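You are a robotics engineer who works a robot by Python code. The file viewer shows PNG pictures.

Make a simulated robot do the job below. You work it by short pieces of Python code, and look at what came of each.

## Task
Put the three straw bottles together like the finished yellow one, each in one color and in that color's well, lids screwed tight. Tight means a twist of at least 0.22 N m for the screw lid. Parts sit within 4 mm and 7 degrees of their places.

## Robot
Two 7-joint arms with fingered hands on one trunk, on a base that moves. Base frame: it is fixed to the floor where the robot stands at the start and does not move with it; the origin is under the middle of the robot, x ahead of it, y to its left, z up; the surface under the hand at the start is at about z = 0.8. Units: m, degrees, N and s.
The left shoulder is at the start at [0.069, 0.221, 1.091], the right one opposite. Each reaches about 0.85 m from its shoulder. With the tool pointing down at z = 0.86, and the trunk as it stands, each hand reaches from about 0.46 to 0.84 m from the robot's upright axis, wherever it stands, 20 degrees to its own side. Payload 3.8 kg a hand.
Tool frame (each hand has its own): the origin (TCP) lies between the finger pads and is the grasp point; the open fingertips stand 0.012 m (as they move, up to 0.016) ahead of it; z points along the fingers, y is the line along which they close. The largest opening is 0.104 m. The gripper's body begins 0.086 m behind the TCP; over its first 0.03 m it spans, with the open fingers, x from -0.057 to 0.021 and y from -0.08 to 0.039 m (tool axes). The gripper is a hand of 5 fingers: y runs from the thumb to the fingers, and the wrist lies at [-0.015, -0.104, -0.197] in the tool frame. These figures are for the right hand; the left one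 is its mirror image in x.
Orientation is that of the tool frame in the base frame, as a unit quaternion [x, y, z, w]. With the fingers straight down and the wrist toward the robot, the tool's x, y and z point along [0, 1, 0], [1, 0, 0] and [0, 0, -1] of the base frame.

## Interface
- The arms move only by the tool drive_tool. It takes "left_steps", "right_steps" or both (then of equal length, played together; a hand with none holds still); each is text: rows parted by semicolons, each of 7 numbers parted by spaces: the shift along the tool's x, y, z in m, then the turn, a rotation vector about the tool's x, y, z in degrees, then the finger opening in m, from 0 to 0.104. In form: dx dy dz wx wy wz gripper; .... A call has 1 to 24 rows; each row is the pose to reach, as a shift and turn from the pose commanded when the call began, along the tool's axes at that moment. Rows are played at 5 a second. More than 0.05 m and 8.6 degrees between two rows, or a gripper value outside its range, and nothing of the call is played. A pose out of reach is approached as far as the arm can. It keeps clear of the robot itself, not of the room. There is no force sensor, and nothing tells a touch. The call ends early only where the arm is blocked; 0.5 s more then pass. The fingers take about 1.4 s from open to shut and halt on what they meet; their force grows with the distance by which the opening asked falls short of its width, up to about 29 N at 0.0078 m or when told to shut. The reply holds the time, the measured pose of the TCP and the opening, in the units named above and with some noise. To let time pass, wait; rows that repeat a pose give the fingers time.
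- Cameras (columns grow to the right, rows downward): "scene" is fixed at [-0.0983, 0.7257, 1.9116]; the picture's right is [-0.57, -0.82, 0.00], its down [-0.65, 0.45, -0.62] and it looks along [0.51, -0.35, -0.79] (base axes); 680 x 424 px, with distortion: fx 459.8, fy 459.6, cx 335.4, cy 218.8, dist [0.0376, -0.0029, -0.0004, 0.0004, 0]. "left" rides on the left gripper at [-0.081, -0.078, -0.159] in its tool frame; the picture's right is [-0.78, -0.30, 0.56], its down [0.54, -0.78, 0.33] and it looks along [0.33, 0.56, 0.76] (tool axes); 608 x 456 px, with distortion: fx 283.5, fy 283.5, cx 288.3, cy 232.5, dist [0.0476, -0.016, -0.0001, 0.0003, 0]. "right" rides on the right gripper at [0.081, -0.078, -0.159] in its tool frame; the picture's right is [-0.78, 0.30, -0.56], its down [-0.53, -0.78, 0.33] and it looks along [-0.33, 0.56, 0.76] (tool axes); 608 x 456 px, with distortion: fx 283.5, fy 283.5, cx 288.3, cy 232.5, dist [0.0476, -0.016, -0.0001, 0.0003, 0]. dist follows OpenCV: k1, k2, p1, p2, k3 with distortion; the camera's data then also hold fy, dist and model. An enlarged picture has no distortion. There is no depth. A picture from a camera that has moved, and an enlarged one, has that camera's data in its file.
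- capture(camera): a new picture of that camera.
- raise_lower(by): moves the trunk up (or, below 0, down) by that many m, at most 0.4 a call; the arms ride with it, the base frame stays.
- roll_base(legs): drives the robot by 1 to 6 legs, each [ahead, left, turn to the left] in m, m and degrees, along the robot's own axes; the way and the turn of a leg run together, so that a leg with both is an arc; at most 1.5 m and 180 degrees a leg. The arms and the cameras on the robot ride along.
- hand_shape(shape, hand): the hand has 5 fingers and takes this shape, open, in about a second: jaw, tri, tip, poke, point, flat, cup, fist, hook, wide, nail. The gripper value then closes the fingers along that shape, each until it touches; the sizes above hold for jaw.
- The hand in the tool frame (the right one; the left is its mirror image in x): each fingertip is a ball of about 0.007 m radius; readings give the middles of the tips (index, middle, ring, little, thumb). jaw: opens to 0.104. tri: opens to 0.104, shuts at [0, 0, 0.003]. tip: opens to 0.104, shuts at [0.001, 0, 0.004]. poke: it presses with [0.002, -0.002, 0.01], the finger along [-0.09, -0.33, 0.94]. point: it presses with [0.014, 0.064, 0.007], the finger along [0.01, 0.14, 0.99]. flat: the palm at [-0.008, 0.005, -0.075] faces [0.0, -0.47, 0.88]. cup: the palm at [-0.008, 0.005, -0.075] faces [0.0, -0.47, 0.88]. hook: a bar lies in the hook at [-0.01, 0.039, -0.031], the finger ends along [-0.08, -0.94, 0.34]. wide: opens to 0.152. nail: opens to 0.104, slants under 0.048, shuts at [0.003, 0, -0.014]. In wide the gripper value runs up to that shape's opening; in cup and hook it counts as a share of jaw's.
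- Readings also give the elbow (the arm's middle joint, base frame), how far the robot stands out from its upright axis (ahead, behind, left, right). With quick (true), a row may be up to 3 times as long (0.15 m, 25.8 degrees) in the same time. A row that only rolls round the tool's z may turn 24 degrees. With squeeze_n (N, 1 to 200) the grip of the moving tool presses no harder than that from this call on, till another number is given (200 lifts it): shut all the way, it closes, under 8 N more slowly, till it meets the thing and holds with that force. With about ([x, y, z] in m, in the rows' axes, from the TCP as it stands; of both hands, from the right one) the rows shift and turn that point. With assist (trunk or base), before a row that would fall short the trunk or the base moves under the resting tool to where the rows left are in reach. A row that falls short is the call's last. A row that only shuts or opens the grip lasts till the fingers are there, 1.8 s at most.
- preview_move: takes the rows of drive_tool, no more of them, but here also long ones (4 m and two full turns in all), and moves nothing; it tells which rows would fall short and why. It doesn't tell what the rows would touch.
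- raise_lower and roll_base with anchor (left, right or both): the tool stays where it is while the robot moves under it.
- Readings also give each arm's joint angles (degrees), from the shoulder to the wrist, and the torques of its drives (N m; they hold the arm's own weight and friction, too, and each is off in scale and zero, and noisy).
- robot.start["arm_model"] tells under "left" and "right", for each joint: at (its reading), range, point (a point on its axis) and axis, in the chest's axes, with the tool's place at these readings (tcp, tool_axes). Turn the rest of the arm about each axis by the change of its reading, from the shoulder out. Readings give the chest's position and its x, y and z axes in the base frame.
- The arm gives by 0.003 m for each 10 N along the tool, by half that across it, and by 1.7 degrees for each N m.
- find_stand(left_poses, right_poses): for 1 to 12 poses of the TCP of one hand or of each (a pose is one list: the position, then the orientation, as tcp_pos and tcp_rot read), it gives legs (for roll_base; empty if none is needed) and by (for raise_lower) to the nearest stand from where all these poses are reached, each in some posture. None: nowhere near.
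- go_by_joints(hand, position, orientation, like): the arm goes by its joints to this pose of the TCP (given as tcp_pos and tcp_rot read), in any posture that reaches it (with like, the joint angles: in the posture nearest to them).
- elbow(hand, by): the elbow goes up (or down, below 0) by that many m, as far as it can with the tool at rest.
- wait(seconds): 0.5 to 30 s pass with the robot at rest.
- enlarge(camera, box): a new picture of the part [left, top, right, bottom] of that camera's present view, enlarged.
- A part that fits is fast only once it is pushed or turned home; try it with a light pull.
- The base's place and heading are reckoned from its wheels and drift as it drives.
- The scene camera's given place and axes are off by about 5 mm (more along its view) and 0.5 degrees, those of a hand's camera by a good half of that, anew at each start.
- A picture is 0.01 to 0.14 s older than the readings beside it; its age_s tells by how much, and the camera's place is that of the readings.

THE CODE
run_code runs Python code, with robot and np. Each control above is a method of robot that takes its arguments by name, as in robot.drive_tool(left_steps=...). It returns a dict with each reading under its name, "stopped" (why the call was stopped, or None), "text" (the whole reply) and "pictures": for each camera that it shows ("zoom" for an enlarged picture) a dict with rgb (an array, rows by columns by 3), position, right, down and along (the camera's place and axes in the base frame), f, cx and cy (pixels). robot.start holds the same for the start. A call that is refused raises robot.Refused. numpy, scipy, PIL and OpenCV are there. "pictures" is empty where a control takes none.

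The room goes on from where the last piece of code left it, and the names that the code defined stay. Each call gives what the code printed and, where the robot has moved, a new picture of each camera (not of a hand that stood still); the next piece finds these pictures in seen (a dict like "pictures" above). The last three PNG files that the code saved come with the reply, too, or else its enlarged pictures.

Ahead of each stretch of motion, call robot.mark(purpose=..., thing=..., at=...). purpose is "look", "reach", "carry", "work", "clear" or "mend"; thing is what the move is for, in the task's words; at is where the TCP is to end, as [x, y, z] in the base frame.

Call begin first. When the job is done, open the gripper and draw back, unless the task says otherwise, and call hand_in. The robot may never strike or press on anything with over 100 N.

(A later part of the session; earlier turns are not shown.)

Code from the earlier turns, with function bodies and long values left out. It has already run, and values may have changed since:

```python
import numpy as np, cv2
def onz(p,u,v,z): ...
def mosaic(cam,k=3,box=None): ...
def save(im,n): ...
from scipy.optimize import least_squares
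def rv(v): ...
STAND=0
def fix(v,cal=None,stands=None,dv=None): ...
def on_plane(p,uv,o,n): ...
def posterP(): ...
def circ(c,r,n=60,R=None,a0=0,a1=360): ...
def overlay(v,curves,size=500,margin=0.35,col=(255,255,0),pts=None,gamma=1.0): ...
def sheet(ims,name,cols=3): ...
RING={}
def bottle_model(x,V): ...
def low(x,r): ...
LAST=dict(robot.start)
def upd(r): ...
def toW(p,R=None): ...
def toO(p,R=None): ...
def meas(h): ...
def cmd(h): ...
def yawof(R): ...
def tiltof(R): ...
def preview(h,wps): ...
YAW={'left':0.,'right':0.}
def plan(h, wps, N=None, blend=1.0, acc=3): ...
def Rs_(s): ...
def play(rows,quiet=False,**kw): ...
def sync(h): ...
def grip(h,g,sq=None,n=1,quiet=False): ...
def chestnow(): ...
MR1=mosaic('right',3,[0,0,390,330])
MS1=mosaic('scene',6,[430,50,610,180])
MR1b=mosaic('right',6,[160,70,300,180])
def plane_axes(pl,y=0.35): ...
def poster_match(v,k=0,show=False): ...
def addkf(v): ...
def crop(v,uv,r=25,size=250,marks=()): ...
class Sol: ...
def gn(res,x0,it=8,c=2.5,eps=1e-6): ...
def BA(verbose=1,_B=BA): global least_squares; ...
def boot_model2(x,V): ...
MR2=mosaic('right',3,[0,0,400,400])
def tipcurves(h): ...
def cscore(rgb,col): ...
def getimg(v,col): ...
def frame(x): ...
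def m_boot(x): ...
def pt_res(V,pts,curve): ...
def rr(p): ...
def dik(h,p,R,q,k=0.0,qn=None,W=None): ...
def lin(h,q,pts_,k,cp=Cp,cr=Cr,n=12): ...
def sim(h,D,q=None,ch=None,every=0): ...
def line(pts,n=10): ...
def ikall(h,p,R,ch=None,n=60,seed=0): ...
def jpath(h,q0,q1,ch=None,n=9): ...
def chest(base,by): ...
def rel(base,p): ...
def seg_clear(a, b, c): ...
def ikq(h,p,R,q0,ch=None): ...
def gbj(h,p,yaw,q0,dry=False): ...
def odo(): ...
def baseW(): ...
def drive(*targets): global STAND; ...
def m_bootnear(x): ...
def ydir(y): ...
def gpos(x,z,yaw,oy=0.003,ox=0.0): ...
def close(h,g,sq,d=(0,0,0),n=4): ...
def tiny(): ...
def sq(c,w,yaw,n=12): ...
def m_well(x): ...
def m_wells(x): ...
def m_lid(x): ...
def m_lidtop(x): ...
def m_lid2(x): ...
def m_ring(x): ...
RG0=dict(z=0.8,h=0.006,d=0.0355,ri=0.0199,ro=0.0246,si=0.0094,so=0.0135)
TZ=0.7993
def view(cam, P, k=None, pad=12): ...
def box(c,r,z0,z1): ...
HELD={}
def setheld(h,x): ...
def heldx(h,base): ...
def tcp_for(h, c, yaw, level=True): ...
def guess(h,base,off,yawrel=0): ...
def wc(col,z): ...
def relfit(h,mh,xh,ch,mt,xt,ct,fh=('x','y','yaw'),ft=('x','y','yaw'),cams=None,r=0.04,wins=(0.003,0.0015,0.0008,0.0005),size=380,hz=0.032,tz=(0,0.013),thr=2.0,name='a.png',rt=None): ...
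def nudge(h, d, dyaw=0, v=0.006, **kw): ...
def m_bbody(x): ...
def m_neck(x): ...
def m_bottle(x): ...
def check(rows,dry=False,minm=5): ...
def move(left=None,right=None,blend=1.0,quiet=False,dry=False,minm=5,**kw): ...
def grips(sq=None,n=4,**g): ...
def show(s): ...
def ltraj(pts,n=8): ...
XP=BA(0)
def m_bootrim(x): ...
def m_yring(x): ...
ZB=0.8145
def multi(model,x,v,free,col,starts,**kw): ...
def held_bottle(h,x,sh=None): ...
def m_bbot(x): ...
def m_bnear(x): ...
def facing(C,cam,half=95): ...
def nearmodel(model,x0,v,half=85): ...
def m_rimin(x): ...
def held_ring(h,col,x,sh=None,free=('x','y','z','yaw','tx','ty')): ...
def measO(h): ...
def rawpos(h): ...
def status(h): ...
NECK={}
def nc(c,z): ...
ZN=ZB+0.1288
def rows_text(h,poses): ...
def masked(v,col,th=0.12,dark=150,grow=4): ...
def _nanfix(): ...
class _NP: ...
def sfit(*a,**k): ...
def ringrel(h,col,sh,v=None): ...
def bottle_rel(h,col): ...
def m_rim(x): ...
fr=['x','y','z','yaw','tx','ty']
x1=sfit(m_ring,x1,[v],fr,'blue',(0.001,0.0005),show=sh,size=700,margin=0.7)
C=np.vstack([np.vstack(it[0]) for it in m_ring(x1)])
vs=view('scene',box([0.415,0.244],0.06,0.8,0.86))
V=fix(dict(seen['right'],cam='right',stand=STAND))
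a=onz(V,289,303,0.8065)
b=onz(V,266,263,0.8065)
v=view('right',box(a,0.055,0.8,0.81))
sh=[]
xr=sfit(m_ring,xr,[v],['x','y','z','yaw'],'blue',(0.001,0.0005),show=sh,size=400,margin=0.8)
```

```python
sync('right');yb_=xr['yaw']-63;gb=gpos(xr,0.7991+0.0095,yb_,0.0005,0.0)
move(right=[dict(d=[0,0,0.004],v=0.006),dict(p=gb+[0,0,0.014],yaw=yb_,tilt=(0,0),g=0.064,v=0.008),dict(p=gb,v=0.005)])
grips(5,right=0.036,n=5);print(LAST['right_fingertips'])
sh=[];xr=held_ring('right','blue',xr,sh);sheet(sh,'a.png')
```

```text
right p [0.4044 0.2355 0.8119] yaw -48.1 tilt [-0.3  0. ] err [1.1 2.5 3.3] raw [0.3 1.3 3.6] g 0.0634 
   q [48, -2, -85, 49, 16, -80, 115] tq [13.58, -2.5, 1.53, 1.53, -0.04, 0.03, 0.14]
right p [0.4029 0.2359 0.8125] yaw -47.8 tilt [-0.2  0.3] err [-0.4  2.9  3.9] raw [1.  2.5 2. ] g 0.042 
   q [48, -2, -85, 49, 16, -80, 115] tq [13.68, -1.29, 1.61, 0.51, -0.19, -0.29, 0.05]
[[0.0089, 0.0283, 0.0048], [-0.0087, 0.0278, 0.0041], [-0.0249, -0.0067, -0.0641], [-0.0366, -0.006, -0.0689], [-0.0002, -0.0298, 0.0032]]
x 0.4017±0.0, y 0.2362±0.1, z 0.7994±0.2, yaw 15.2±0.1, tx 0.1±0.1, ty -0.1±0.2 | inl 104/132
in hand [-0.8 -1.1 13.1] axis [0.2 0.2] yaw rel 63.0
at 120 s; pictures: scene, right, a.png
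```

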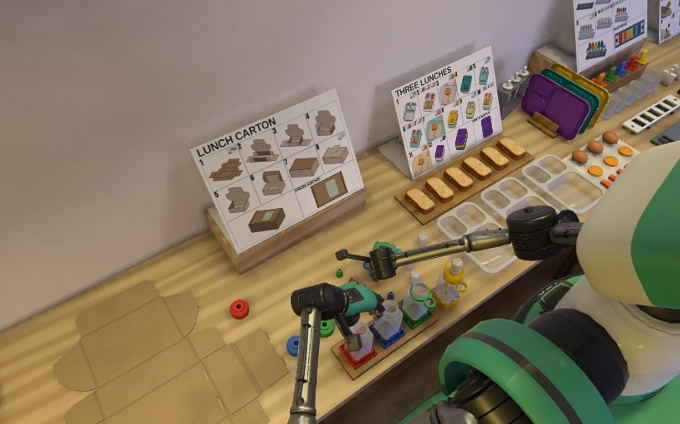

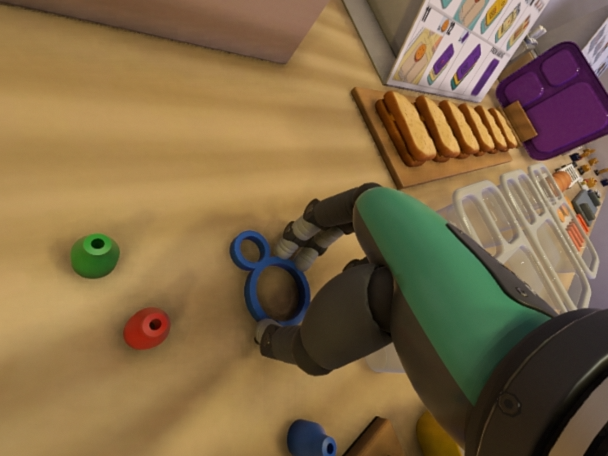

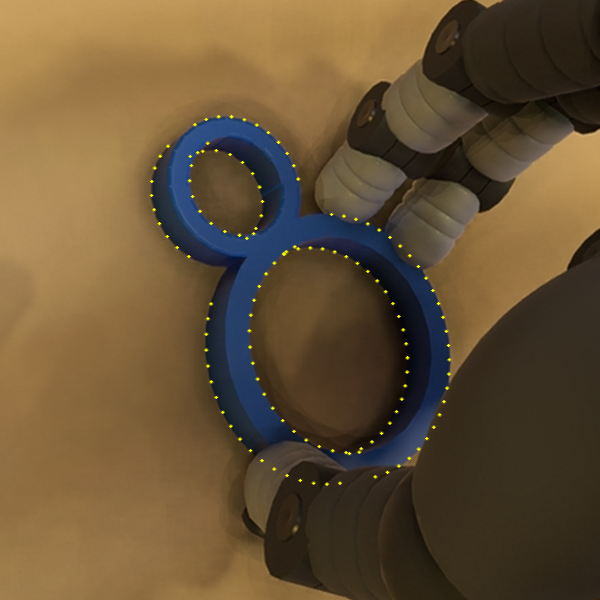

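```python
robot.mark(purpose='carry',thing='blue ring',at=[0.247,0.332,0.935])
move(right=[dict(d=[0.0,0.001,0.012],v=0.004),dict(d=[0,0,0.02],v=0.012)])
sh=[];xr=held_ring('right','blue',heldx('right',RG0),sh);print(LAST['right_fingertips']);sheet([cv2.resize(sh[0],(400,400))],'a.png')
```

```text
right p [0.403  0.2358 0.8409] yaw -48.0 tilt [-0.3  0. ] err [-0.4  1.8  0.3] raw [ 0.7  1.3 -0.7] g 0.042 
   q [49, 2, -83, 57, 16, -86, 114] tq [17.19, -2.64, 2.69, 1.94, -0.51, -0.34, 0.11]
x 0.4016±0.0, y 0.2357±0.1, z 0.8277±0.1, yaw 14.6±0.1, tx -0.8±0.1, ty -0.0±0.2 | inl 106/132
in hand [-1.  -0.9 13.2] axis [ 0.5 -0.2] yaw rel 62.6
[[0.0077, 0.0281, 0.0046], [-0.0087, 0.0278, 0.0041], [-0.025, -0.0053, -0.064], [-0.0366, -0.006, -0.0689], [-0.0008, -0.0277, 0.0027]]
at 122 s; pictures: scene, right, a.png
```

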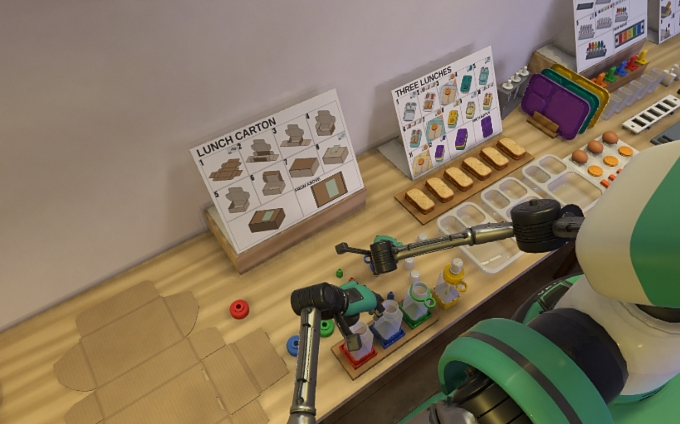

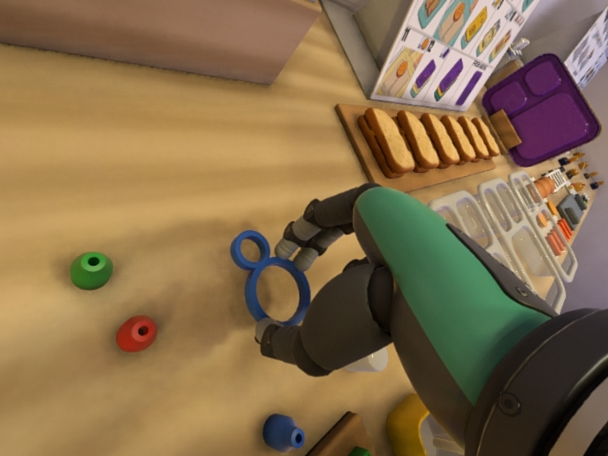

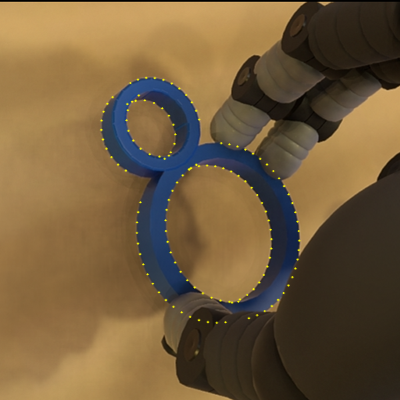

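```python
sync('left')
yr_=RING['red']['yaw']+63;gr=gpos(RING['red'],TZ+0.013,yr_,0.0)
yp=YAW['right']+180-xr['yaw'];tR=tcp_for('right',nc('blue',ZN+0.006)+[-0.001,0.0005,0],yp)
WLp=[dict(p=[0.26,0.43,0.985]),dict(p=[0.34,0.46,0.985],yaw=-65,tilt=(0,0)),dict(p=gr+[-0.005,0,0.08],yaw=yr_-3,g=0.066),dict(p=gr+[0,0,0.03],yaw=yr_,v=0.025)]
WRp=[dict(p=[0.40,0.24,0.93],yaw=-15,w=8.5),dict(p=[0.36,0.26,0.99],yaw=30,w=8.5),dict(tR,p=tR['p']+[0.002,-0.002,0.022],yaw=tR['yaw']-8,w=8.5),dict(tR,v=0.008,w=8.5)]
move(left=WLp,right=WRp)
sh=[];d,xr=ringrel('right','blue',sh)
v=view('left',box([0.425,0.46],0.055,0.8,0.81));xl=sfit(m_ring,RING['red'],[v],['x','y','yaw'],'red',show=sh,size=500);xl=sfit(m_ring,xl,[v],['x','y','z','yaw'],'red');sheet(sh,'a.png')
```

```text
left p [0.4253 0.4612 0.8419] yaw -21.5 tilt [-0.1 -0.3] err [ 0.   0.9 -0.4] raw [-0.   0.5 -1.1] g 0.0644 
   q [19, 32, -33, 80, 37, -44, 0] tq [16.01, 3.63, 4.46, 5.7, 0.0, 0.9, -0.18]
right p [0.2464 0.3357 0.9609] yaw 117.0 tilt [0.3 0.4] err [ 1.4  2.1 -1.6] raw [ 1.3  1.9 -1.5] g 0.0422 
   q [69, 21, -96, 90, 101, -54, -58] tq [16.52, -0.64, 5.49, 1.04, 0.59, 0.31, 0.17]
x 0.2476±0.0, y 0.3351±0.1, z 0.9477±0.1, yaw 179.4±0.1, tx -0.1±0.1, ty -0.2±0.2 | inl 99/132
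in hand [-0.9 -1.  13.2] axis [ 0.6 -0.2] yaw rel 62.4
x 0.2473±0.0, y 0.3321±0.0 | inl 43/82
neck-ring mm [-0.33 -3.  ] gap 4.4
x 0.4259±0.0, y 0.4618±0.0, yaw -84.4±0.1 | inl 125/132
x 0.4258±0.1, y 0.4617±0.0, z 0.7995±0.1, yaw -84.4±0.1 | inl 127/132
at 127 s; pictures: scene, right, left, a.png
```

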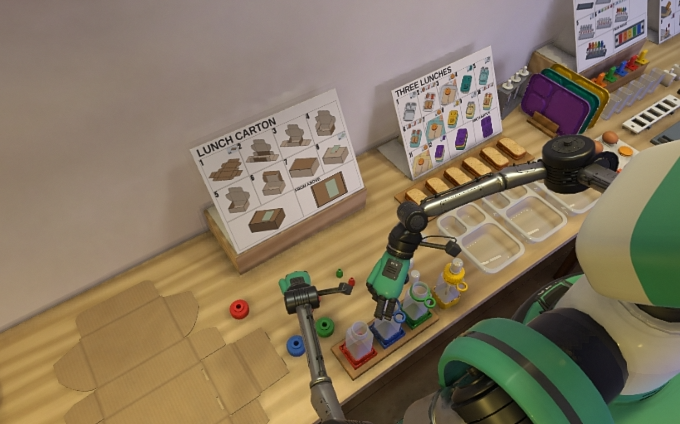

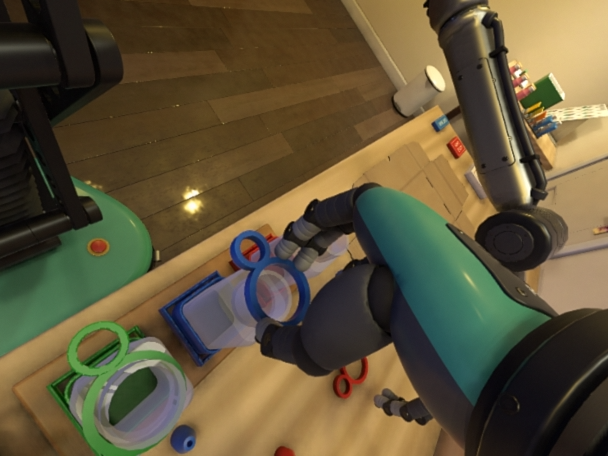

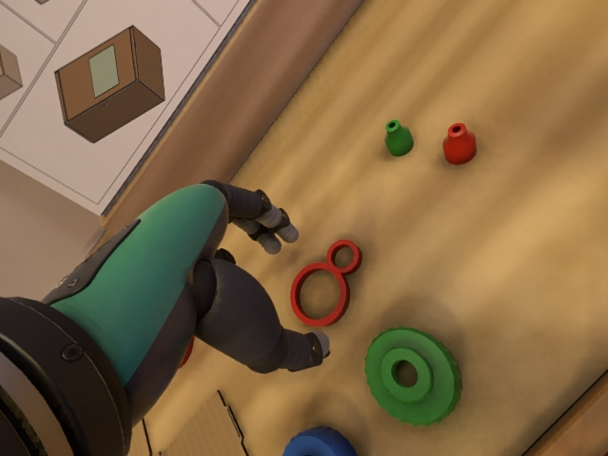

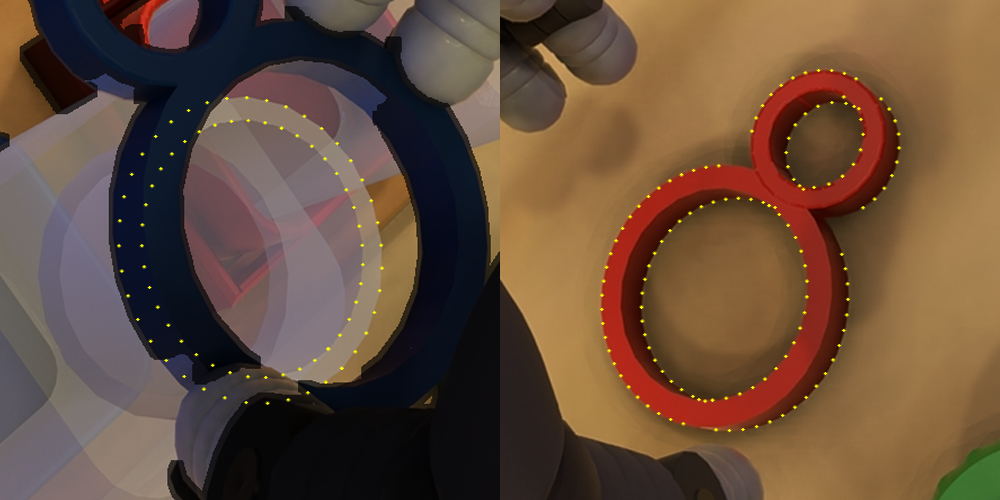

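```python
sync('left');gr=gpos(xl,xl['z']+0.0095,yr_,0.0,0.0)
move(right=[dict(d=[-0.0003,-0.003,-0.0026],v=0.002)],left=[dict(p=gr+[0,0,0.014],yaw=yr_,tilt=(0,0),v=0.012),dict(p=gr,v=0.005)])
sh=[];d,xr=ringrel('right','blue',sh)
v=view('left',box([0.425,0.46],0.055,0.8,0.81));xl=sfit(m_ring,xl,[v],['x','y','z','yaw'],'red',show=sh,size=500,margin=0.8);setheld('left',xl);sheet(sh,'a.png')
```

```text
left p [0.4246 0.461  0.8106] yaw -21.0 tilt [-0.3  0.3] err [-1.2 -0.7  1.6] raw [ 0.4 -0.2  2.6] g 0.0644 
   q [19, 29, -34, 73, 36, -40, -2] tq [12.62, 3.26, 3.06, 3.48, -0.02, 0.32, -0.18]
right p [0.2442 0.3326 0.9605] yaw 117.0 tilt [0.4 0.3] err [-0.6  2.   0.6] raw [ 0.   1.9 -0.2] g 0.0422 
   q [69, 21, -96, 91, 101, -54, -58] tq [16.98, -0.19, 5.78, 1.42, 0.53, 0.18, 0.2]
x 0.2454±0.0, y 0.3321±0.1, z 0.9471±0.1, yaw 179.4±0.1, tx -0.0±0.2, ty -0.3±0.2 | inl 99/132
in hand [-0.9 -0.9 13.3] axis [ 0.5 -0.2] yaw rel 62.4
x 0.2468±0.0, y 0.3331±0.0 | inl 41/82
neck-ring mm [1.45 1.  ] gap 3.8
x 0.4247±0.1, y 0.4612±0.0, z 0.7983±0.1, yaw -84.3±0.1 | inl 122/132
in hand [ 0.2 -0.1 12.3] axis [0.3 0.3] yaw rel -63.4
at 128 s; pictures: scene, right, left, a.png
```

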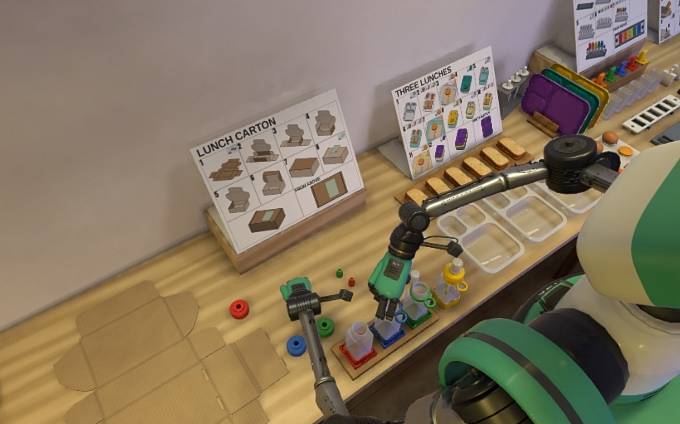

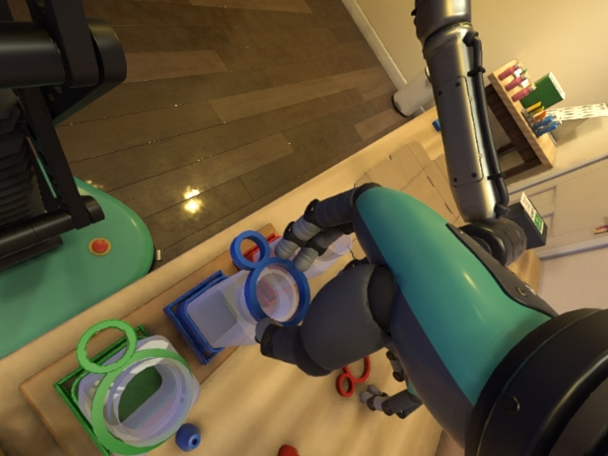

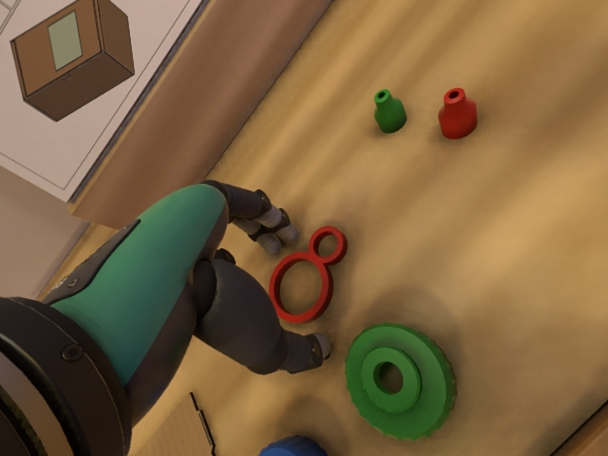

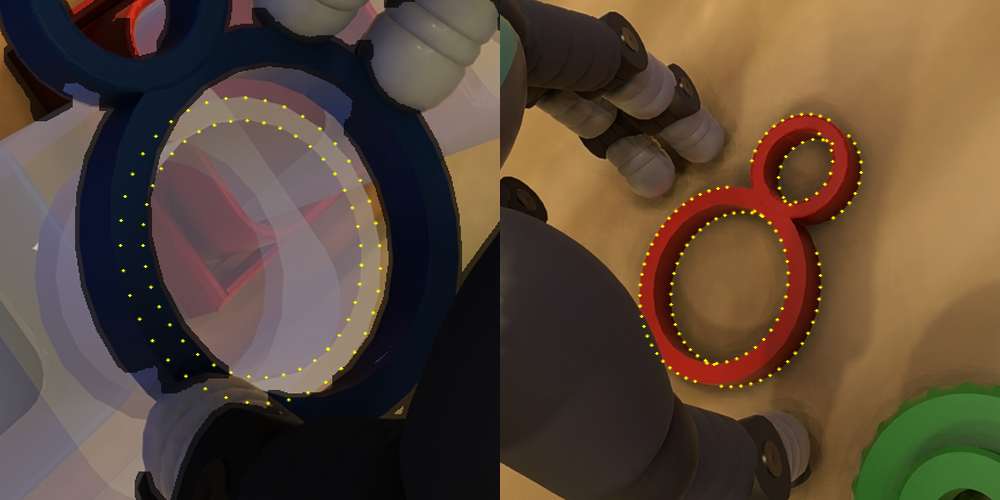

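```python
robot.mark(purpose='reach',thing='red ring',at=[float(a) for a in gr])
grips(5,left=0.036,n=5)
robot.mark(purpose='carry',thing='red ring',at=[0.245,0.423,0.935])
move(left=[dict(d=[0.0,0.0,0.012],v=0.004),dict(d=[0,0,0.02],v=0.012)])
def ringrel(h,col,sh,zs=0.0006):
    xr=held_ring(h,col,heldx(h,RG0));v=masked(view(h,box([xr['x'],xr['y']],0.025,ZN-0.03,ZN+0.012),k=5),col,th={'red':0.3,'green':0.1,'blue':0.22}[col])
    x0=dict(NECK[col]);st_=[dict(x=a,y=b) for a in(-0.0015,0,0.0015) for b in(-0.0015,0,0.0015)]
    n=multi(m_neck,x0,v,['x','y'],None,st_,win=(0.001,0.0005),thr=0.7)
    print('  fixed z: neck-ring',np.round([(n['x']-xr['x'])*1e3,(n['y']-xr['y'])*1e3],2))
    n=sfit(m_neck,n,[v],['x','y','z'],None,(0.0004,0.0003),thr=0.7,show=sh,size=500,margin=0.6,prior={'z':(ZB,zs)})
    d=np.array([n['x']-xr['x'],n['y']-xr['y']]);print('neck-ring mm',(d*1e3).round(2),'gap',round((xr['z']-n['z']-0.1288)*1e3,1));return d,xr
sh=[];xl=held_ring('left','red',heldx('left',RG0),sh);sh[0]=cv2.resize(sh[0],(500,500));status('right');d,xr=ringrel('right','blue',sh);sheet(sh,'a.png')
```

```text
left p [0.4254 0.4617 0.812 ] yaw -21.0 tilt [-0.2  0.2] err [-0.4 -0.   3. ] raw [ 1.3 -0.2  2.2] g 0.0418 
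   q [19, 29, -34, 73, 37, -40, -2] tq [11.92, 3.73, 3.08, 3.07, -0.2, 0.27, -0.19]
left p [0.4248 0.4602 0.8407] yaw -20.9 tilt [-0.1  0.1] err [-1.  -1.5 -0.3] raw [ 0.6 -1.2  0.5] g 0.0416 
   q [19, 32, -34, 80, 36, -44, 2] tq [16.54, 3.72, 4.33, 5.27, -0.08, 0.87, -0.12]
x 0.4249±0.1, y 0.4608±0.0, z 0.8275±0.2, yaw -83.5±0.1, tx -0.9±0.2, ty -0.5±0.2 | inl 105/132
in hand [ 0.6 -0.1 13.2] axis [ 0.9 -0.7] yaw rel -62.7
right p [0.2457 0.333  0.9613] yaw 117.0 tilt [0.4 0.3] err [0.9 2.4 1.4] raw [0.2 2.  0. ] g 0.0422 
   q [69, 21, -96, 91, 101, -54, -58] tq [16.84, 0.11, 5.73, 1.21, 0.64, 0.24, 0.15]
x 0.2469±0.0, y 0.3324±0.1, z 0.9480±0.1, yaw 179.4±0.1, tx -0.1±0.1, ty -0.3±0.2 | inl 100/132
in hand [-0.9 -1.  13.3] axis [ 0.5 -0.1] yaw rel 62.4
  fixed z: neck-ring [0.94 1.06]
x 0.2475±0.1, y 0.3327±0.1, z 0.8156±0.2 | inl 43/82
neck-ring mm [0.61 0.3 ] gap 3.6
at 132 s; pictures: scene, left, a.png
```

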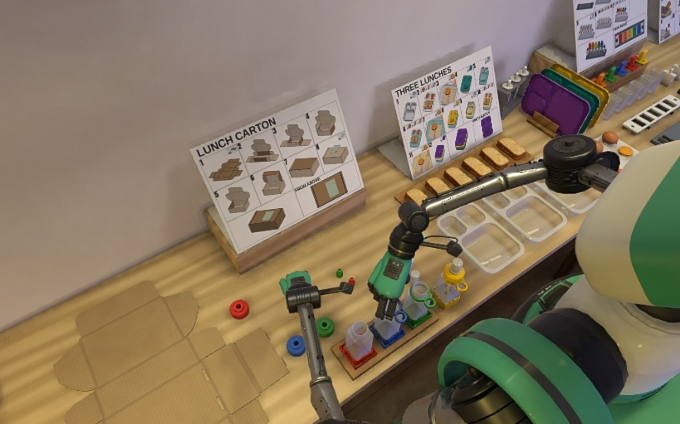

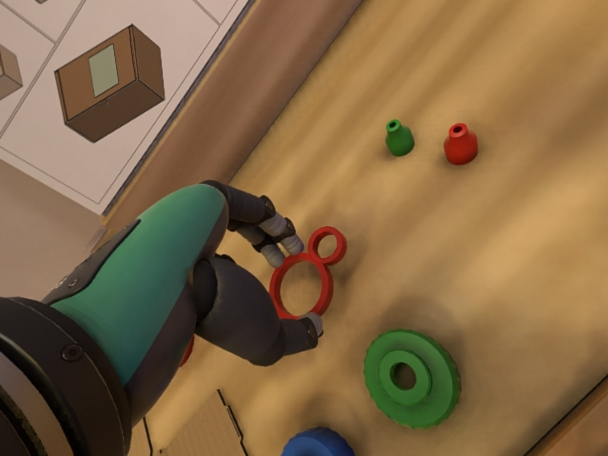

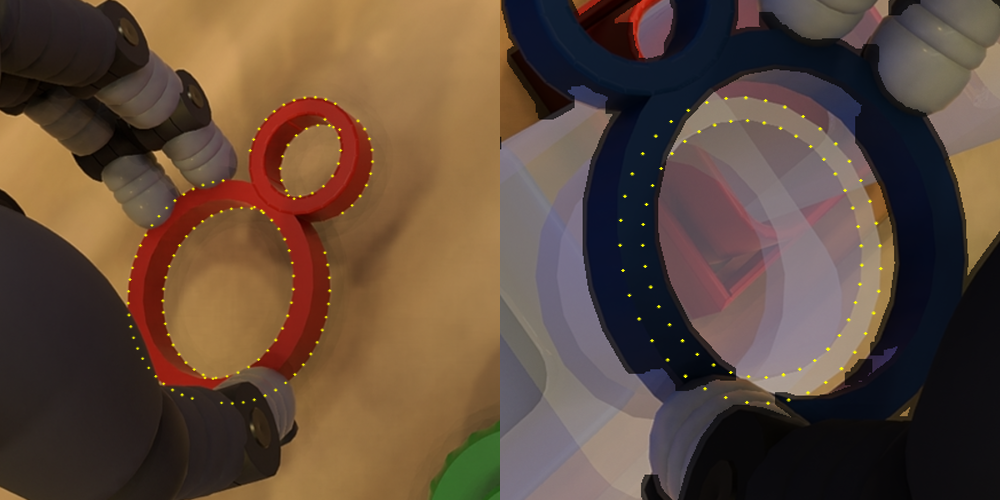

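```python
robot.mark(purpose='carry',thing='blue ring',at=[0.247,0.333,0.938])
move(right=[dict(d=[0.0006,0.0003,-0.002],v=0.002),dict(d=[0,0,-0.005],v=0.0025),dict(d=[0,0,-0.015],v=0.006)])
sh=[];xr=held_ring('right','blue',heldx('right',RG0),sh);sheet([cv2.resize(sh[0],(450,450))],'a.png')
```

```text
right p [0.2462 0.3326 0.9375] yaw 117.0 tilt [0.4 0.3] err [ 0.8  1.8 -0.4] raw [ 0.5  1.3 -0.5] g 0.0422 
   q [67, 20, -96, 88, 100, -53, -60] tq [16.54, -0.9, 5.7, 1.22, 0.58, 0.33, 0.17]
x 0.2474±0.0, y 0.3321±0.1, z 0.9242±0.2, yaw 179.1±0.2, tx -0.3±0.2, ty -0.5±0.2 | inl 83/132
in hand [-0.9 -1.  13.3] axis [0.7 0.1] yaw rel 62.2
at 134 s; pictures: scene, right, a.png
```

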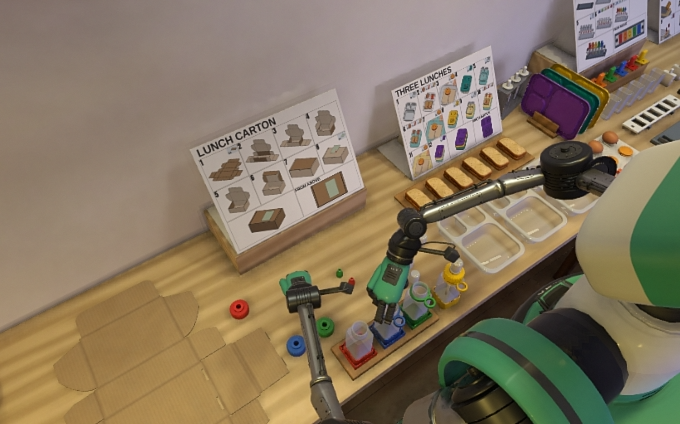

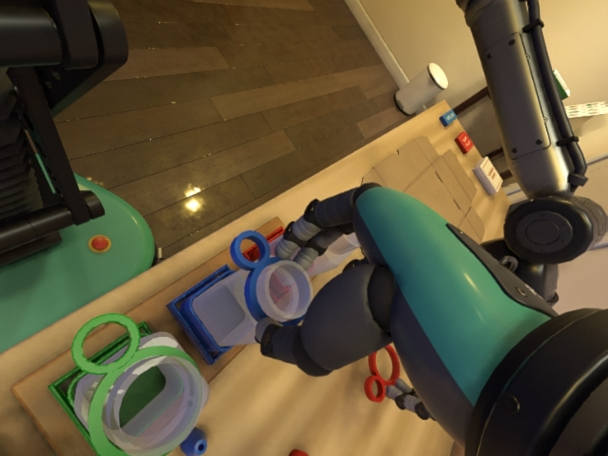

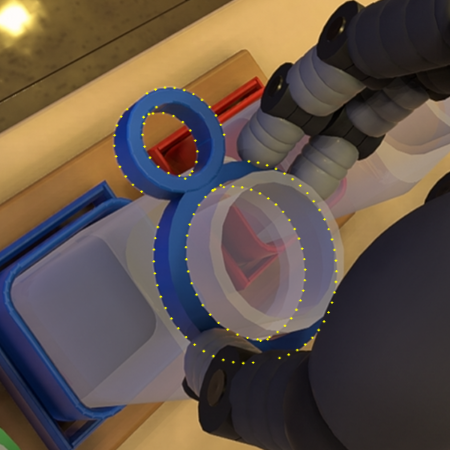

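```python
robot.mark(purpose='clear',thing='blue ring',at=[0.35,0.02,1.08])
grips(right=0.056,n=3)
yp=YAW['left']+(-180-xl['yaw']);tL=tcp_for('left',nc('red',ZN+0.006),yp)
robot.mark(purpose='carry',thing='red ring',at=[float(a) for a in tL['p']])
WRp=[dict(d=[0,0,0.04],v=0.025),dict(p=[0.30,0.25,1.04],yaw=90,tilt=(0,0),g=0.04),dict(p=[0.36,0.03,1.07],yaw=15)]
WLp=[dict(p=[0.42,0.46,0.93],yaw=-35,v=0.025),dict(p=[0.36,0.45,0.99],yaw=-65),dict(tL,p=tL['p']+[0.002,0.001,0.022],yaw=tL['yaw']+6),dict(tL,v=0.008)]
rows=move(left=WLp,right=WRp,dry=True);print(np.c_[rows['left'][:,:4],rows['right'][:,:4]][::3].round(2))
move(left=WLp,right=WRp)
sh=[];d,xl=ringrel('left','red',sh);sheet(sh,'a.png')
```

```text
right p [0.2464 0.3328 0.9372] yaw 117.0 tilt [0.4 0.3] err [ 1.1  2.  -0.7] raw [ 0.7  1.5 -0.8] g 0.0559 
   q [67, 20, -96, 88, 100, -53, -60] tq [16.79, -0.5, 5.76, 1.57, 0.65, 0.27, 0.2]
left {'q': [25.2, 50.6, -40.9, 105.4, 89.4, -84.5, -82.3], 'margin': 30, 'j': 6, 'err': 0.0, 'elbow': [0.03, 0.69, 1.17], 'ezmin': 1.11, 'j4': 80, 'step': 7, 'n': 19}
right {'q': [79.1, 73.3, -91.9, 122.3, 54.8, -52.3, 45.4], 'margin': 22, 'j': 4, 'err': 0.0, 'elbow': [0.03, -0.24, 1.32], 'ezmin': 1.23, 'j4': 88, 'step': 8, 'n': 19}
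ok True
[[   0.43    0.46    0.85  -22.23    0.25    0.33    0.94  117.4 ]
 [   0.42    0.46    0.91  -32.26    0.26    0.31    0.99  110.15]
 [   0.39    0.45    0.96  -51.67    0.3     0.25    1.04   89.55]
 [   0.34    0.44    0.99  -74.08    0.32    0.19    1.05   68.92]
 [   0.28    0.43    0.99  -96.49    0.33    0.13    1.06   48.29]
 [   0.25    0.42    0.98 -113.74    0.35    0.07    1.06   27.66]
 [   0.24    0.42    0.96 -117.77    0.36    0.03    1.07   15.  ]]
left p [0.2462 0.4221 0.9618] yaw -117.7 tilt [0.9 0.9] err [ 1.9 -1.  -0.7] raw [ 1.  -1.9 -1.2] g 0.041 
   q [24, 50, -40, 105, 89, -85, -82] tq [13.61, 5.13, 5.71, 4.04, 0.53, 0.04, -0.1]
right p [0.3595 0.032  1.0679] yaw 14.9 tilt [-0.1 -0.2] err [-0.5  2.  -2.1] raw [-0.9  2.5 -1.2] g 0.041 
   q [77, 73, -90, 123, 53, -52, 46] tq [12.72, 1.93, 5.72, -0.11, -0.39, 0.31, 0.11]
x 0.2472±0.0, y 0.4218±0.1, z 0.9485±0.2, yaw 180.1±0.1, tx -0.2±0.2, ty -1.3±0.2 | inl 98/132
in hand [ 0.9  0.  13.3] axis [-0.4 -0.5] yaw rel -62.3
  fixed z: neck-ring [-1.79  0.37]
x 0.2454±0.1, y 0.4223±0.2, z 0.8148±0.3 | inl 43/82
neck-ring mm [-1.86  0.58] gap 4.9
at 140 s; pictures: scene, right, left, a.png
```

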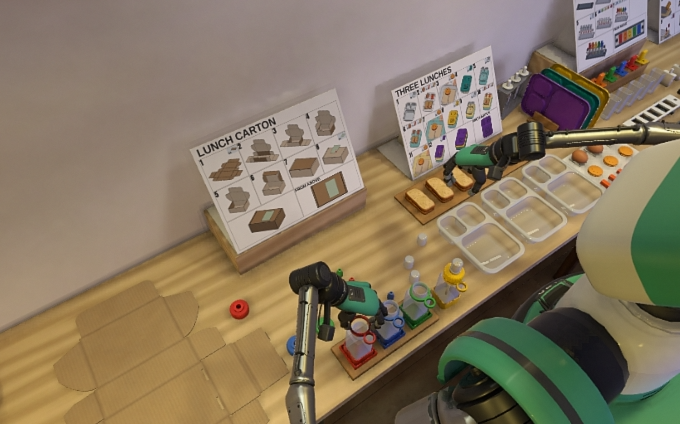

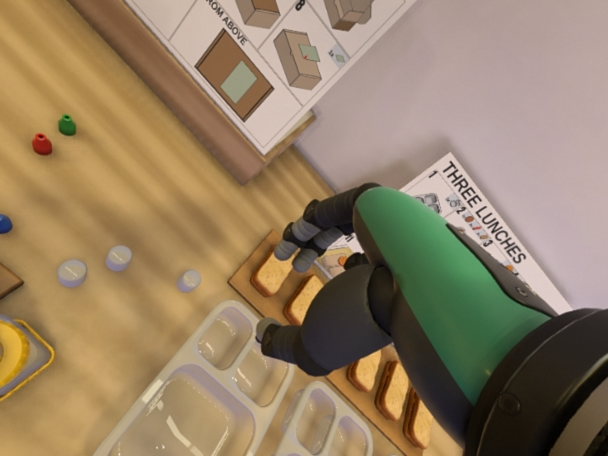

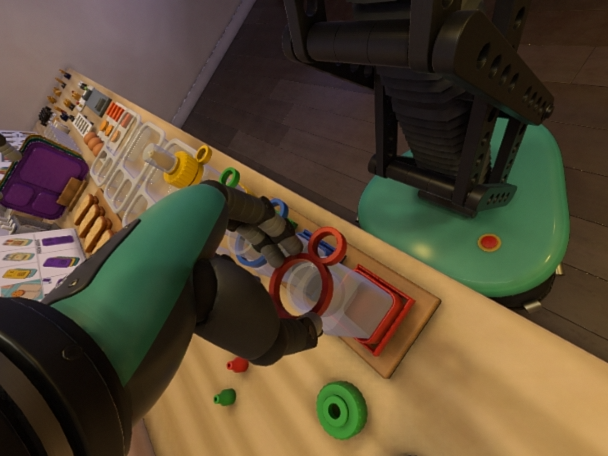

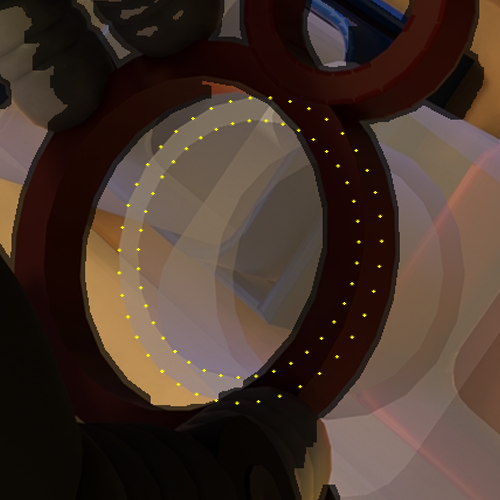

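```python
LK1=mosaic('left',2,[270,0,608,300]);LK1['stand']=STAND
move(left=[dict(d=[-0.0018,0.0005,-0.003],v=0.002)])
sh=[];d,xl=ringrel('left','red',sh);sheet(sh,'a.png');save((np.clip((LK1['rgb']/255.)**0.55,0,1)*255).astype(np.uint8),'b.png')
```

```text
left p [0.2426 0.4245 0.957 ] yaw -117.7 tilt [0.9 0.9] err [ 0.2  0.9 -2.4] raw [ 1.1 -2.1 -0.7] g 0.041 
   q [24, 50, -40, 105, 88, -84, -83] tq [13.64, 4.64, 5.37, 4.17, 0.49, 0.11, -0.02]
x 0.2437±0.0, y 0.4240±0.1, z 0.9436±0.2, yaw -179.9±0.1, tx -0.3±0.2, ty -1.4±0.2 | inl 98/132
in hand [ 1.   0.1 13.5] axis [-0.5 -0.5] yaw rel -62.2
  fixed z: neck-ring [-0.18  0.68]
x 0.2437±0.1, y 0.4243±0.2, z 0.8140±0.2 | inl 47/82
neck-ring mm [-0.03  0.3 ] gap 0.8
at 141 s; pictures: scene, left, a.png, b.png
```

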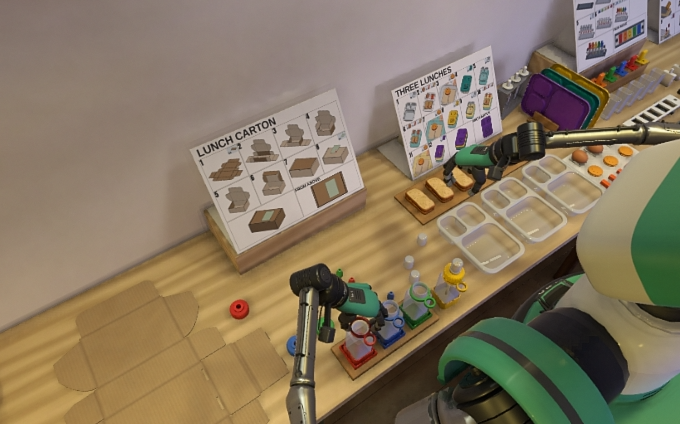

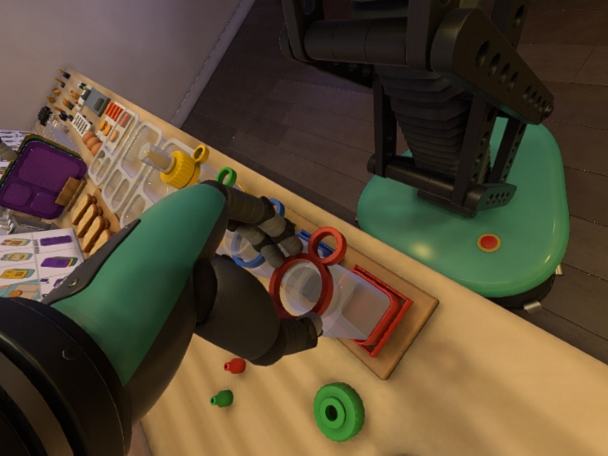

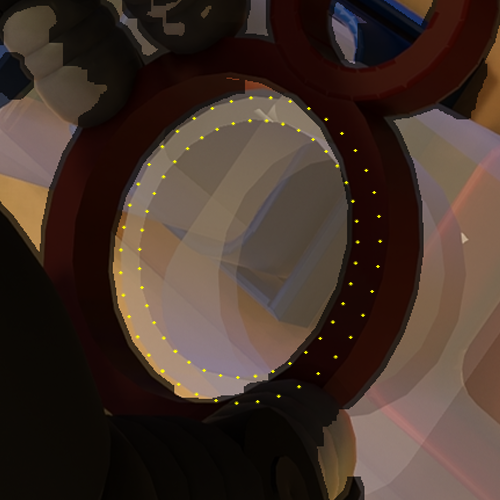

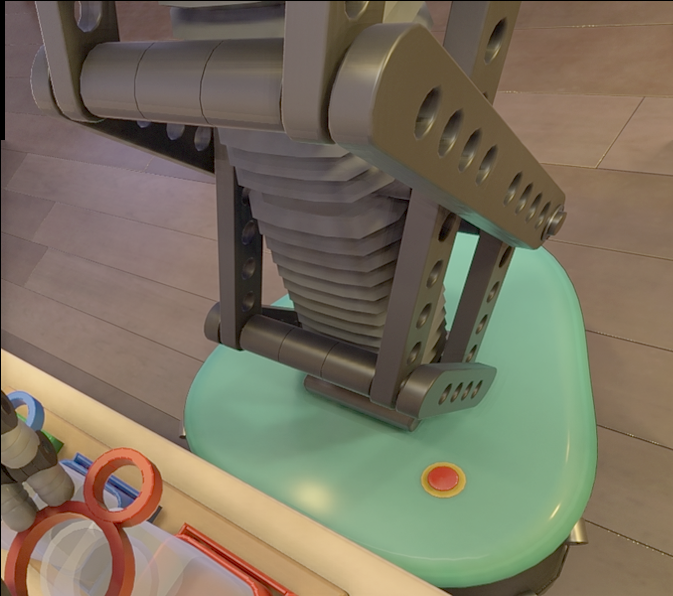

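```python
move(left=[dict(d=[0,0.0002,-0.005],v=0.0025),dict(d=[0,0,-0.014],v=0.006)])
xl=held_ring('left','red',heldx('left',RG0));assert abs(HELD['left'][0][2]-0.0134)<0.002
robot.mark(purpose='clear',thing='red ring',at=[0.30,0.5,1.05])
grips(left=0.056,n=3)
V=fix(LK1);b=baseW()
for uv in((202,85),(312,352)):
    m=on_plane(V,np.array(uv,float),np.array([0,b[1],0]),np.array([0,1.,0]))[0];print('roller',m-[b[0],b[1],0])
print(on_plane(V,np.array([(375,90.),(35,80)]),m*0+[0.0,0,0.0]+on_plane(V,np.array((202,85.)),np.array([0,b[1],0]),np.array([0,1.,0]))[0],np.array([1.,0,0]))-[b[0],b[1],0])
MR1['dv']=MR1.get('dv');MR1b['stand']=0;MR1b['dv']=MR1['dv']
def m_straw(x):
    c,R=frame(x)
    return [([circ(c+R@[0,0,z],x['rf'],48,R) for z in(0,x['tf'])],1),([circ(c+R@[0,0,x['H']-0.001],x['rs'],20,R)],0)]
ST0=dict(z=0.9125,rf=0.018,tf=0.002,H=0.030,rs=0.005);STRAW={};sh=[]
for i in(1,2,3):
    STRAW[i]=sfit(m_straw,dict(ST0,x=XP['st%d'%i][0],y=XP['st%d'%i][1]),[MR1b,MS1,MR2],['x','y','z','rf','tf','H','rs'],'white',(0.003,0.0015,0.0007),show=sh if i==1 else None,size=450)
sheet(sh,'a.png')
```

```text
left p [0.2415 0.4222 0.9391] yaw -117.7 tilt [0.8 0.9] err [-0.9 -1.6 -1.4] raw [-0.9 -1.4 -2.1] g 0.041 
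   q [23, 49, -41, 103, 87, -83, -85] tq [14.05, 4.79, 5.89, 4.18, 0.43, 0.01, -0.2]
x 0.2426±0.0, y 0.4217±0.2, z 0.9257±0.3, yaw -179.7±0.2, tx -0.3±0.2, ty -1.5±0.2 | inl 77/132
in hand [ 1.   0.1 13.5] axis [-0.6 -0.4] yaw rel -62.0
left p [0.2417 0.4221 0.9392] yaw -117.7 tilt [0.8 0.9] err [-0.7 -1.7 -1.3] raw [-0.6 -1.5 -2. ] g 0.0551 
   q [23, 49, -41, 103, 87, -83, -85] tq [12.96, 5.63, 5.67, 4.2, 0.52, 0.1, -0.12]
roller [0.0614 0.     0.8583]
roller [0.0677 0.     0.4933]
[[ 0.0614  0.1114  0.8587]
 [ 0.0614 -0.1736  0.8578]]
x 0.6895±0.1, y -0.5610±0.1, z 0.9176±0.2, rf 0.0175±0.1, tf 0.0036±0.2, H 0.0248±0.1, rs 0.0061±0.0 | inl 114/210
x 0.7034±0.2, y -0.6162±0.3, z 0.9086±0.6, rf 0.0164±0.2, tf 0.0115±0.6, H 0.0330±0.5, rs 0.0060±0.0 | inl 47/210
x 0.7104±0.2, y -0.6649±0.3, z 0.9109±0.4, rf 0.0197±0.2, tf 0.0035±0.4, H 0.0330±0.3, rs 0.0062±0.1 | inl 50/210
at 145 s; pictures: scene, left, a.png
```

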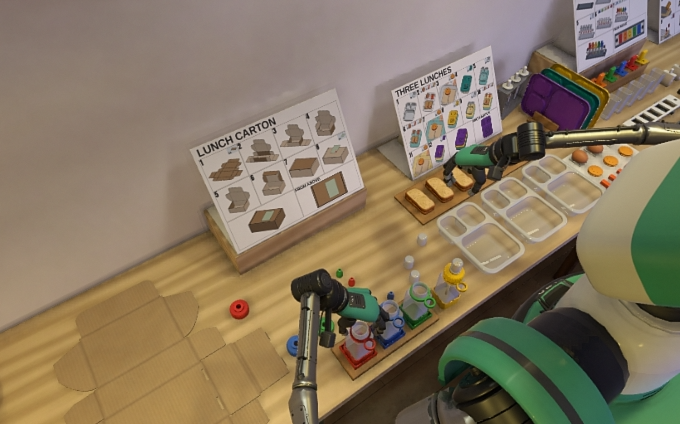

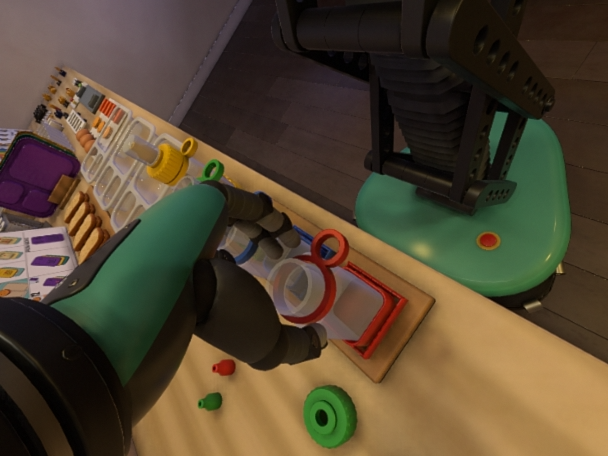

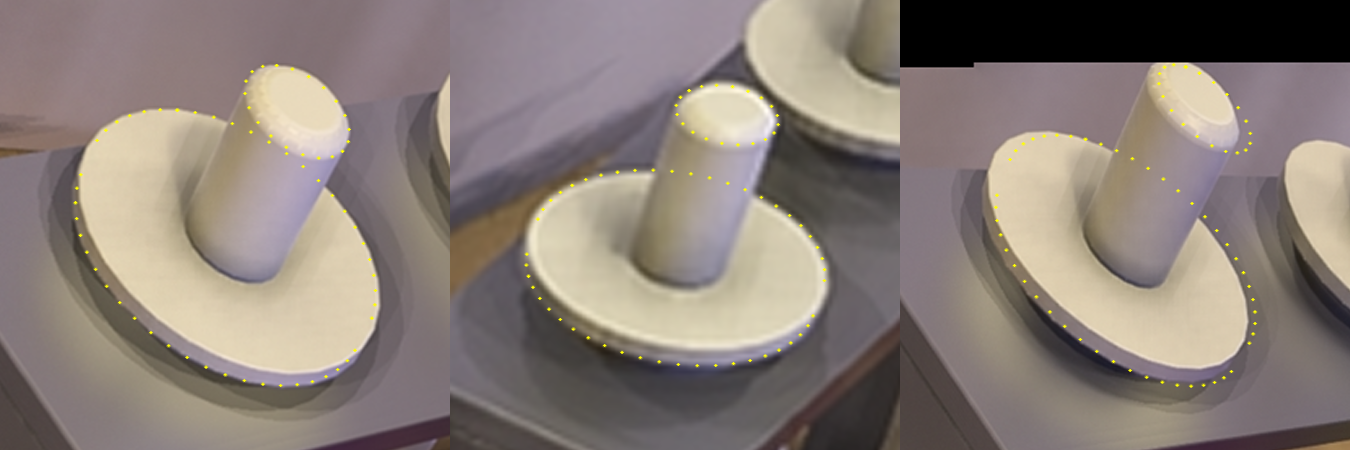

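```python
tS=np.array([(640,143),(612,160),(590,215),(560,285),(547,322),(555,355),(600,392),(800,520),(840,540),(872,515),(910,440),(950,360),(948,332),(925,305),(760,205),(680,158)],float)
tR_=np.array([(843,310),(815,320),(770,378),(720,440),(705,480),(712,525),(835,780),(860,830),(888,853),(960,828),(930,440),(870,322)],float)
def tray(p):
    cx,cy,cz,lean,w,h,rc=p;P=[]
    for k,(sx,sy) in enumerate(((1,1),(-1,1),(-1,-1),(1,-1))):
        for t in np.linspace(k*np.pi/2,(k+1)*np.pi/2,8): P.append([sx*(w/2-rc)+rc*np.cos(t),sy*(h/2-rc)+rc*np.sin(t)])
    P=np.array(P+[P[0]]);return np.c_[cx+P[:,0],cy-P[:,1]*np.sin(lean),cz+P[:,1]*np.cos(lean)]
VS,VR=fix(MS1),fix(MR1)
s=least_squares(lambda p:np.r_[pt_res(VS,tS,tray(p)),pt_res(VR,tR_,tray(p))],[0.54,-0.66,0.89,0.3,0.25,0.18,0.03],x_scale=0.01,loss='soft_l1');print(s.x,np.abs(s.fun).max())
T=tray(s.x);print(T[:8].round(3),T[24:32].round(3))
sh=[]
for i in(1,2,3):
    STRAW[i]=sfit(m_straw,dict(ST0,x=XP['st%d'%i][0],y=XP['st%d'%i][1],z=0.9176,rf=0.0175,tf=0.003,H=0.025,rs=0.006),[MR1b,MS1],['x','y','z'],'white',(0.003,0.0015,0.0007))
sheet([overlay(MS1,[T],500),overlay(MR1,[T],500)],'a.png')
```

```text
[ 0.5406 -0.6328  0.8922  0.0249  0.2338  0.1583  0.0287] 6.580358726275585
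[[ 0.658 -0.634  0.943]
 [ 0.657 -0.634  0.949]
 [ 0.655 -0.634  0.955]
 [ 0.651 -0.634  0.96 ]
 [ 0.647 -0.635  0.965]
 [ 0.641 -0.635  0.968]
 [ 0.635 -0.635  0.971]
 [ 0.629 -0.635  0.971]] [[ 0.629 -0.631  0.813]
 [ 0.635 -0.631  0.814]
 [ 0.641 -0.631  0.816]
 [ 0.647 -0.631  0.819]
 [ 0.651 -0.631  0.824]
 [ 0.655 -0.631  0.829]
 [ 0.657 -0.631  0.835]
 [ 0.658 -0.632  0.842]]
x 0.6893±0.2, y -0.5610±0.2, z 0.9178±0.2 | inl 84/140
x 0.7024±0.2, y -0.6152±0.3, z 0.9178±0.3 | inl 81/140
x 0.7119±0.3, y -0.6674±0.4, z 0.9173±0.3 | inl 73/140
at 145 s; pictures: a.png
```

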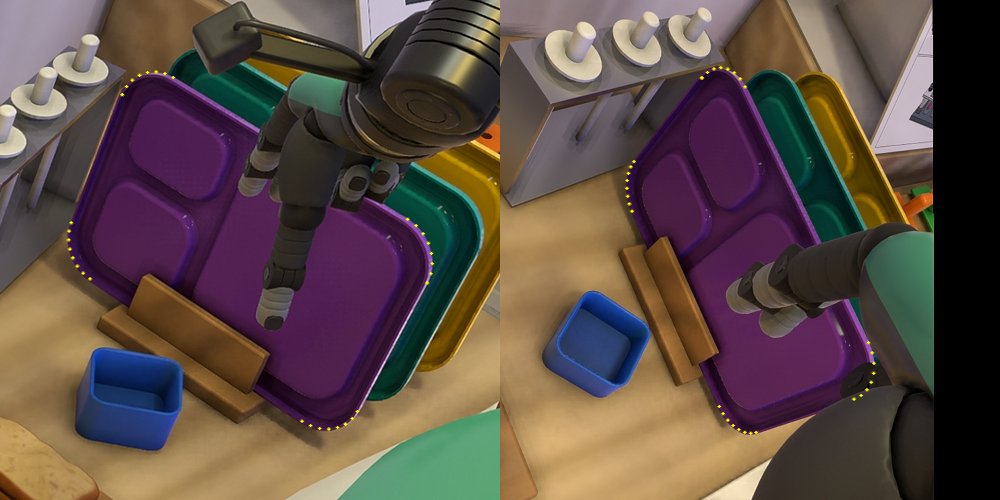

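```python
def sp(i,z): return np.array([STRAW[i]['x'],STRAW[i]['y'],z])
def trip(base,i,ys,col,yw,q0,p0,y0):
    ch=chest(base,0.24);mid=rel(base,[0.50,-0.12,1.09]);mid[0]=min(mid[0],0.52)
    s1=sim('right',ltraj([(p0,y0),(sp(i,1.06)+[-0.05,0.02,0],ys),(sp(i,1.0),ys),(sp(i,0.935),ys),(sp(i,1.065),ys)]),q0,ch)
    print(base,i,'pick',show(s1))
    if col is None: return s1
    s2=sim('right',ltraj([(sp(i,1.065),ys),([0.52,-0.35,1.08],10),([0.42,0.05,1.09],yw-20),(nc(col,1.085),yw),(nc(col,0.965),yw),(nc(col,1.03),yw)]),s1['q'],ch);print('     ',col,show(s2));return s2
q0=LAST['right_joint angles'];b=baseW();pr=rv([0,0,-np.radians(b[2])])@(cmd('right')[0]-[b[0],b[1],0])
for B1,B2 in(((-0.005,-0.05,25),(-0.005,-0.13,25)),((0.0,-0.08,20),(0.0,-0.16,20))):
    s=trip(B1,1,-35,'blue',80,q0,rel(B1,pr),15+B1[2])
    s=trip(B2,2,-35,'green',80,s['q'],nc('blue',1.03)+[0,B2[1]-B1[1],0],80)
    B3=(B2[0],B2[1]-0.075,B2[2]);s=trip(B3,3,-35,None,80,s['q'],nc('green',1.03)+[0,-0.075,0],80)
```

```text
(-0.005, -0.05, 25) 1 pick {'q': [79.4, 84.0, -92.9, 58.7, 69.7, -48.8, 46.5], 'margin': 20, 'j': 4, 'err': 0.0, 'elbow': [0.27, -0.48, 1.33], 'ezmin': 1.28, 'j4': 41, 'step': 10, 'n': 22}
      blue {'q': [75.8, -2.5, -94.7, 82.8, 53.1, -53.9, 40.1], 'margin': 10, 'j': 4, 'err': 0.0, 'elbow': [0.34, -0.09, 1.27], 'ezmin': 1.24, 'j4': 73, 'step': 11, 'n': 33}
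(-0.005, -0.13, 25) 2 pick {'q': [79.7, 81.2, -92.5, 58.7, 67.4, -50.6, 49.7], 'margin': 9, 'j': 4, 'err': 0.0, 'elbow': [0.29, -0.55, 1.33], 'ezmin': 1.27, 'j4': 41, 'step': 10, 'n': 33}
      green {'q': [76.5, -0.9, -95.6, 85.6, 52.7, -53.9, 42.0], 'margin': 12, 'j': 4, 'err': 0.0, 'elbow': [0.34, -0.17, 1.27], 'ezmin': 1.24, 'j4': 71, 'step': 10, 'n': 33}
(-0.005, -0.20500000000000002, 25) 3 pick {'q': [80.7, 78.9, -93.1, 59.1, 65.7, -52.0, 52.6], 'margin': 10, 'j': 4, 'err': 0.0, 'elbow': [0.29, -0.62, 1.33], 'ezmin': 1.27, 'j4': 41, 'step': 10, 'n': 32}
(0.0, -0.08, 20) 1 pick {'q': [78.8, 76.6, -89.9, 61.4, 64.1, -52.6, 51.9], 'margin': 21, 'j': 4, 'err': 0.0, 'elbow': [0.27, -0.51, 1.32], 'ezmin': 1.27, 'j4': 45, 'step': 10, 'n': 20}
      blue {'q': [74.8, -14.7, -94.4, 69.3, 57.0, -51.7, 32.7], 'margin': 6, 'j': 2, 'err': 0.0, 'elbow': [0.3, -0.09, 1.27], 'ezmin': 1.24, 'j4': 62, 'step': 11, 'n': 33}
(0.0, -0.16, 20) 2 pick {'q': [80.1, 73.3, -90.9, 60.6, 62.8, -54.1, 54.5], 'margin': 14, 'j': 4, 'err': 0.0, 'elbow': [0.28, -0.58, 1.32], 'ezmin': 1.27, 'j4': 44, 'step': 10, 'n': 33}
      green {'q': [76.1, -12.8, -95.8, 72.7, 57.0, -51.4, 35.2], 'margin': 8, 'j': 2, 'err': 0.0, 'elbow': [0.31, -0.18, 1.27], 'ezmin': 1.24, 'j4': 66, 'step': 10, 'n': 33}
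(0.0, -0.235, 20) 3 pick {'q': [81.8, 70.6, -92.7, 60.2, 62.0, -55.1, 56.9], 'margin': 16, 'j': 4, 'err': 0.0, 'elbow': [0.29, -0.64, 1.32], 'ezmin': 1.27, 'j4': 43, 'step': 10, 'n': 32}
at 145 s; pictures: none, as the robot has not moved
```

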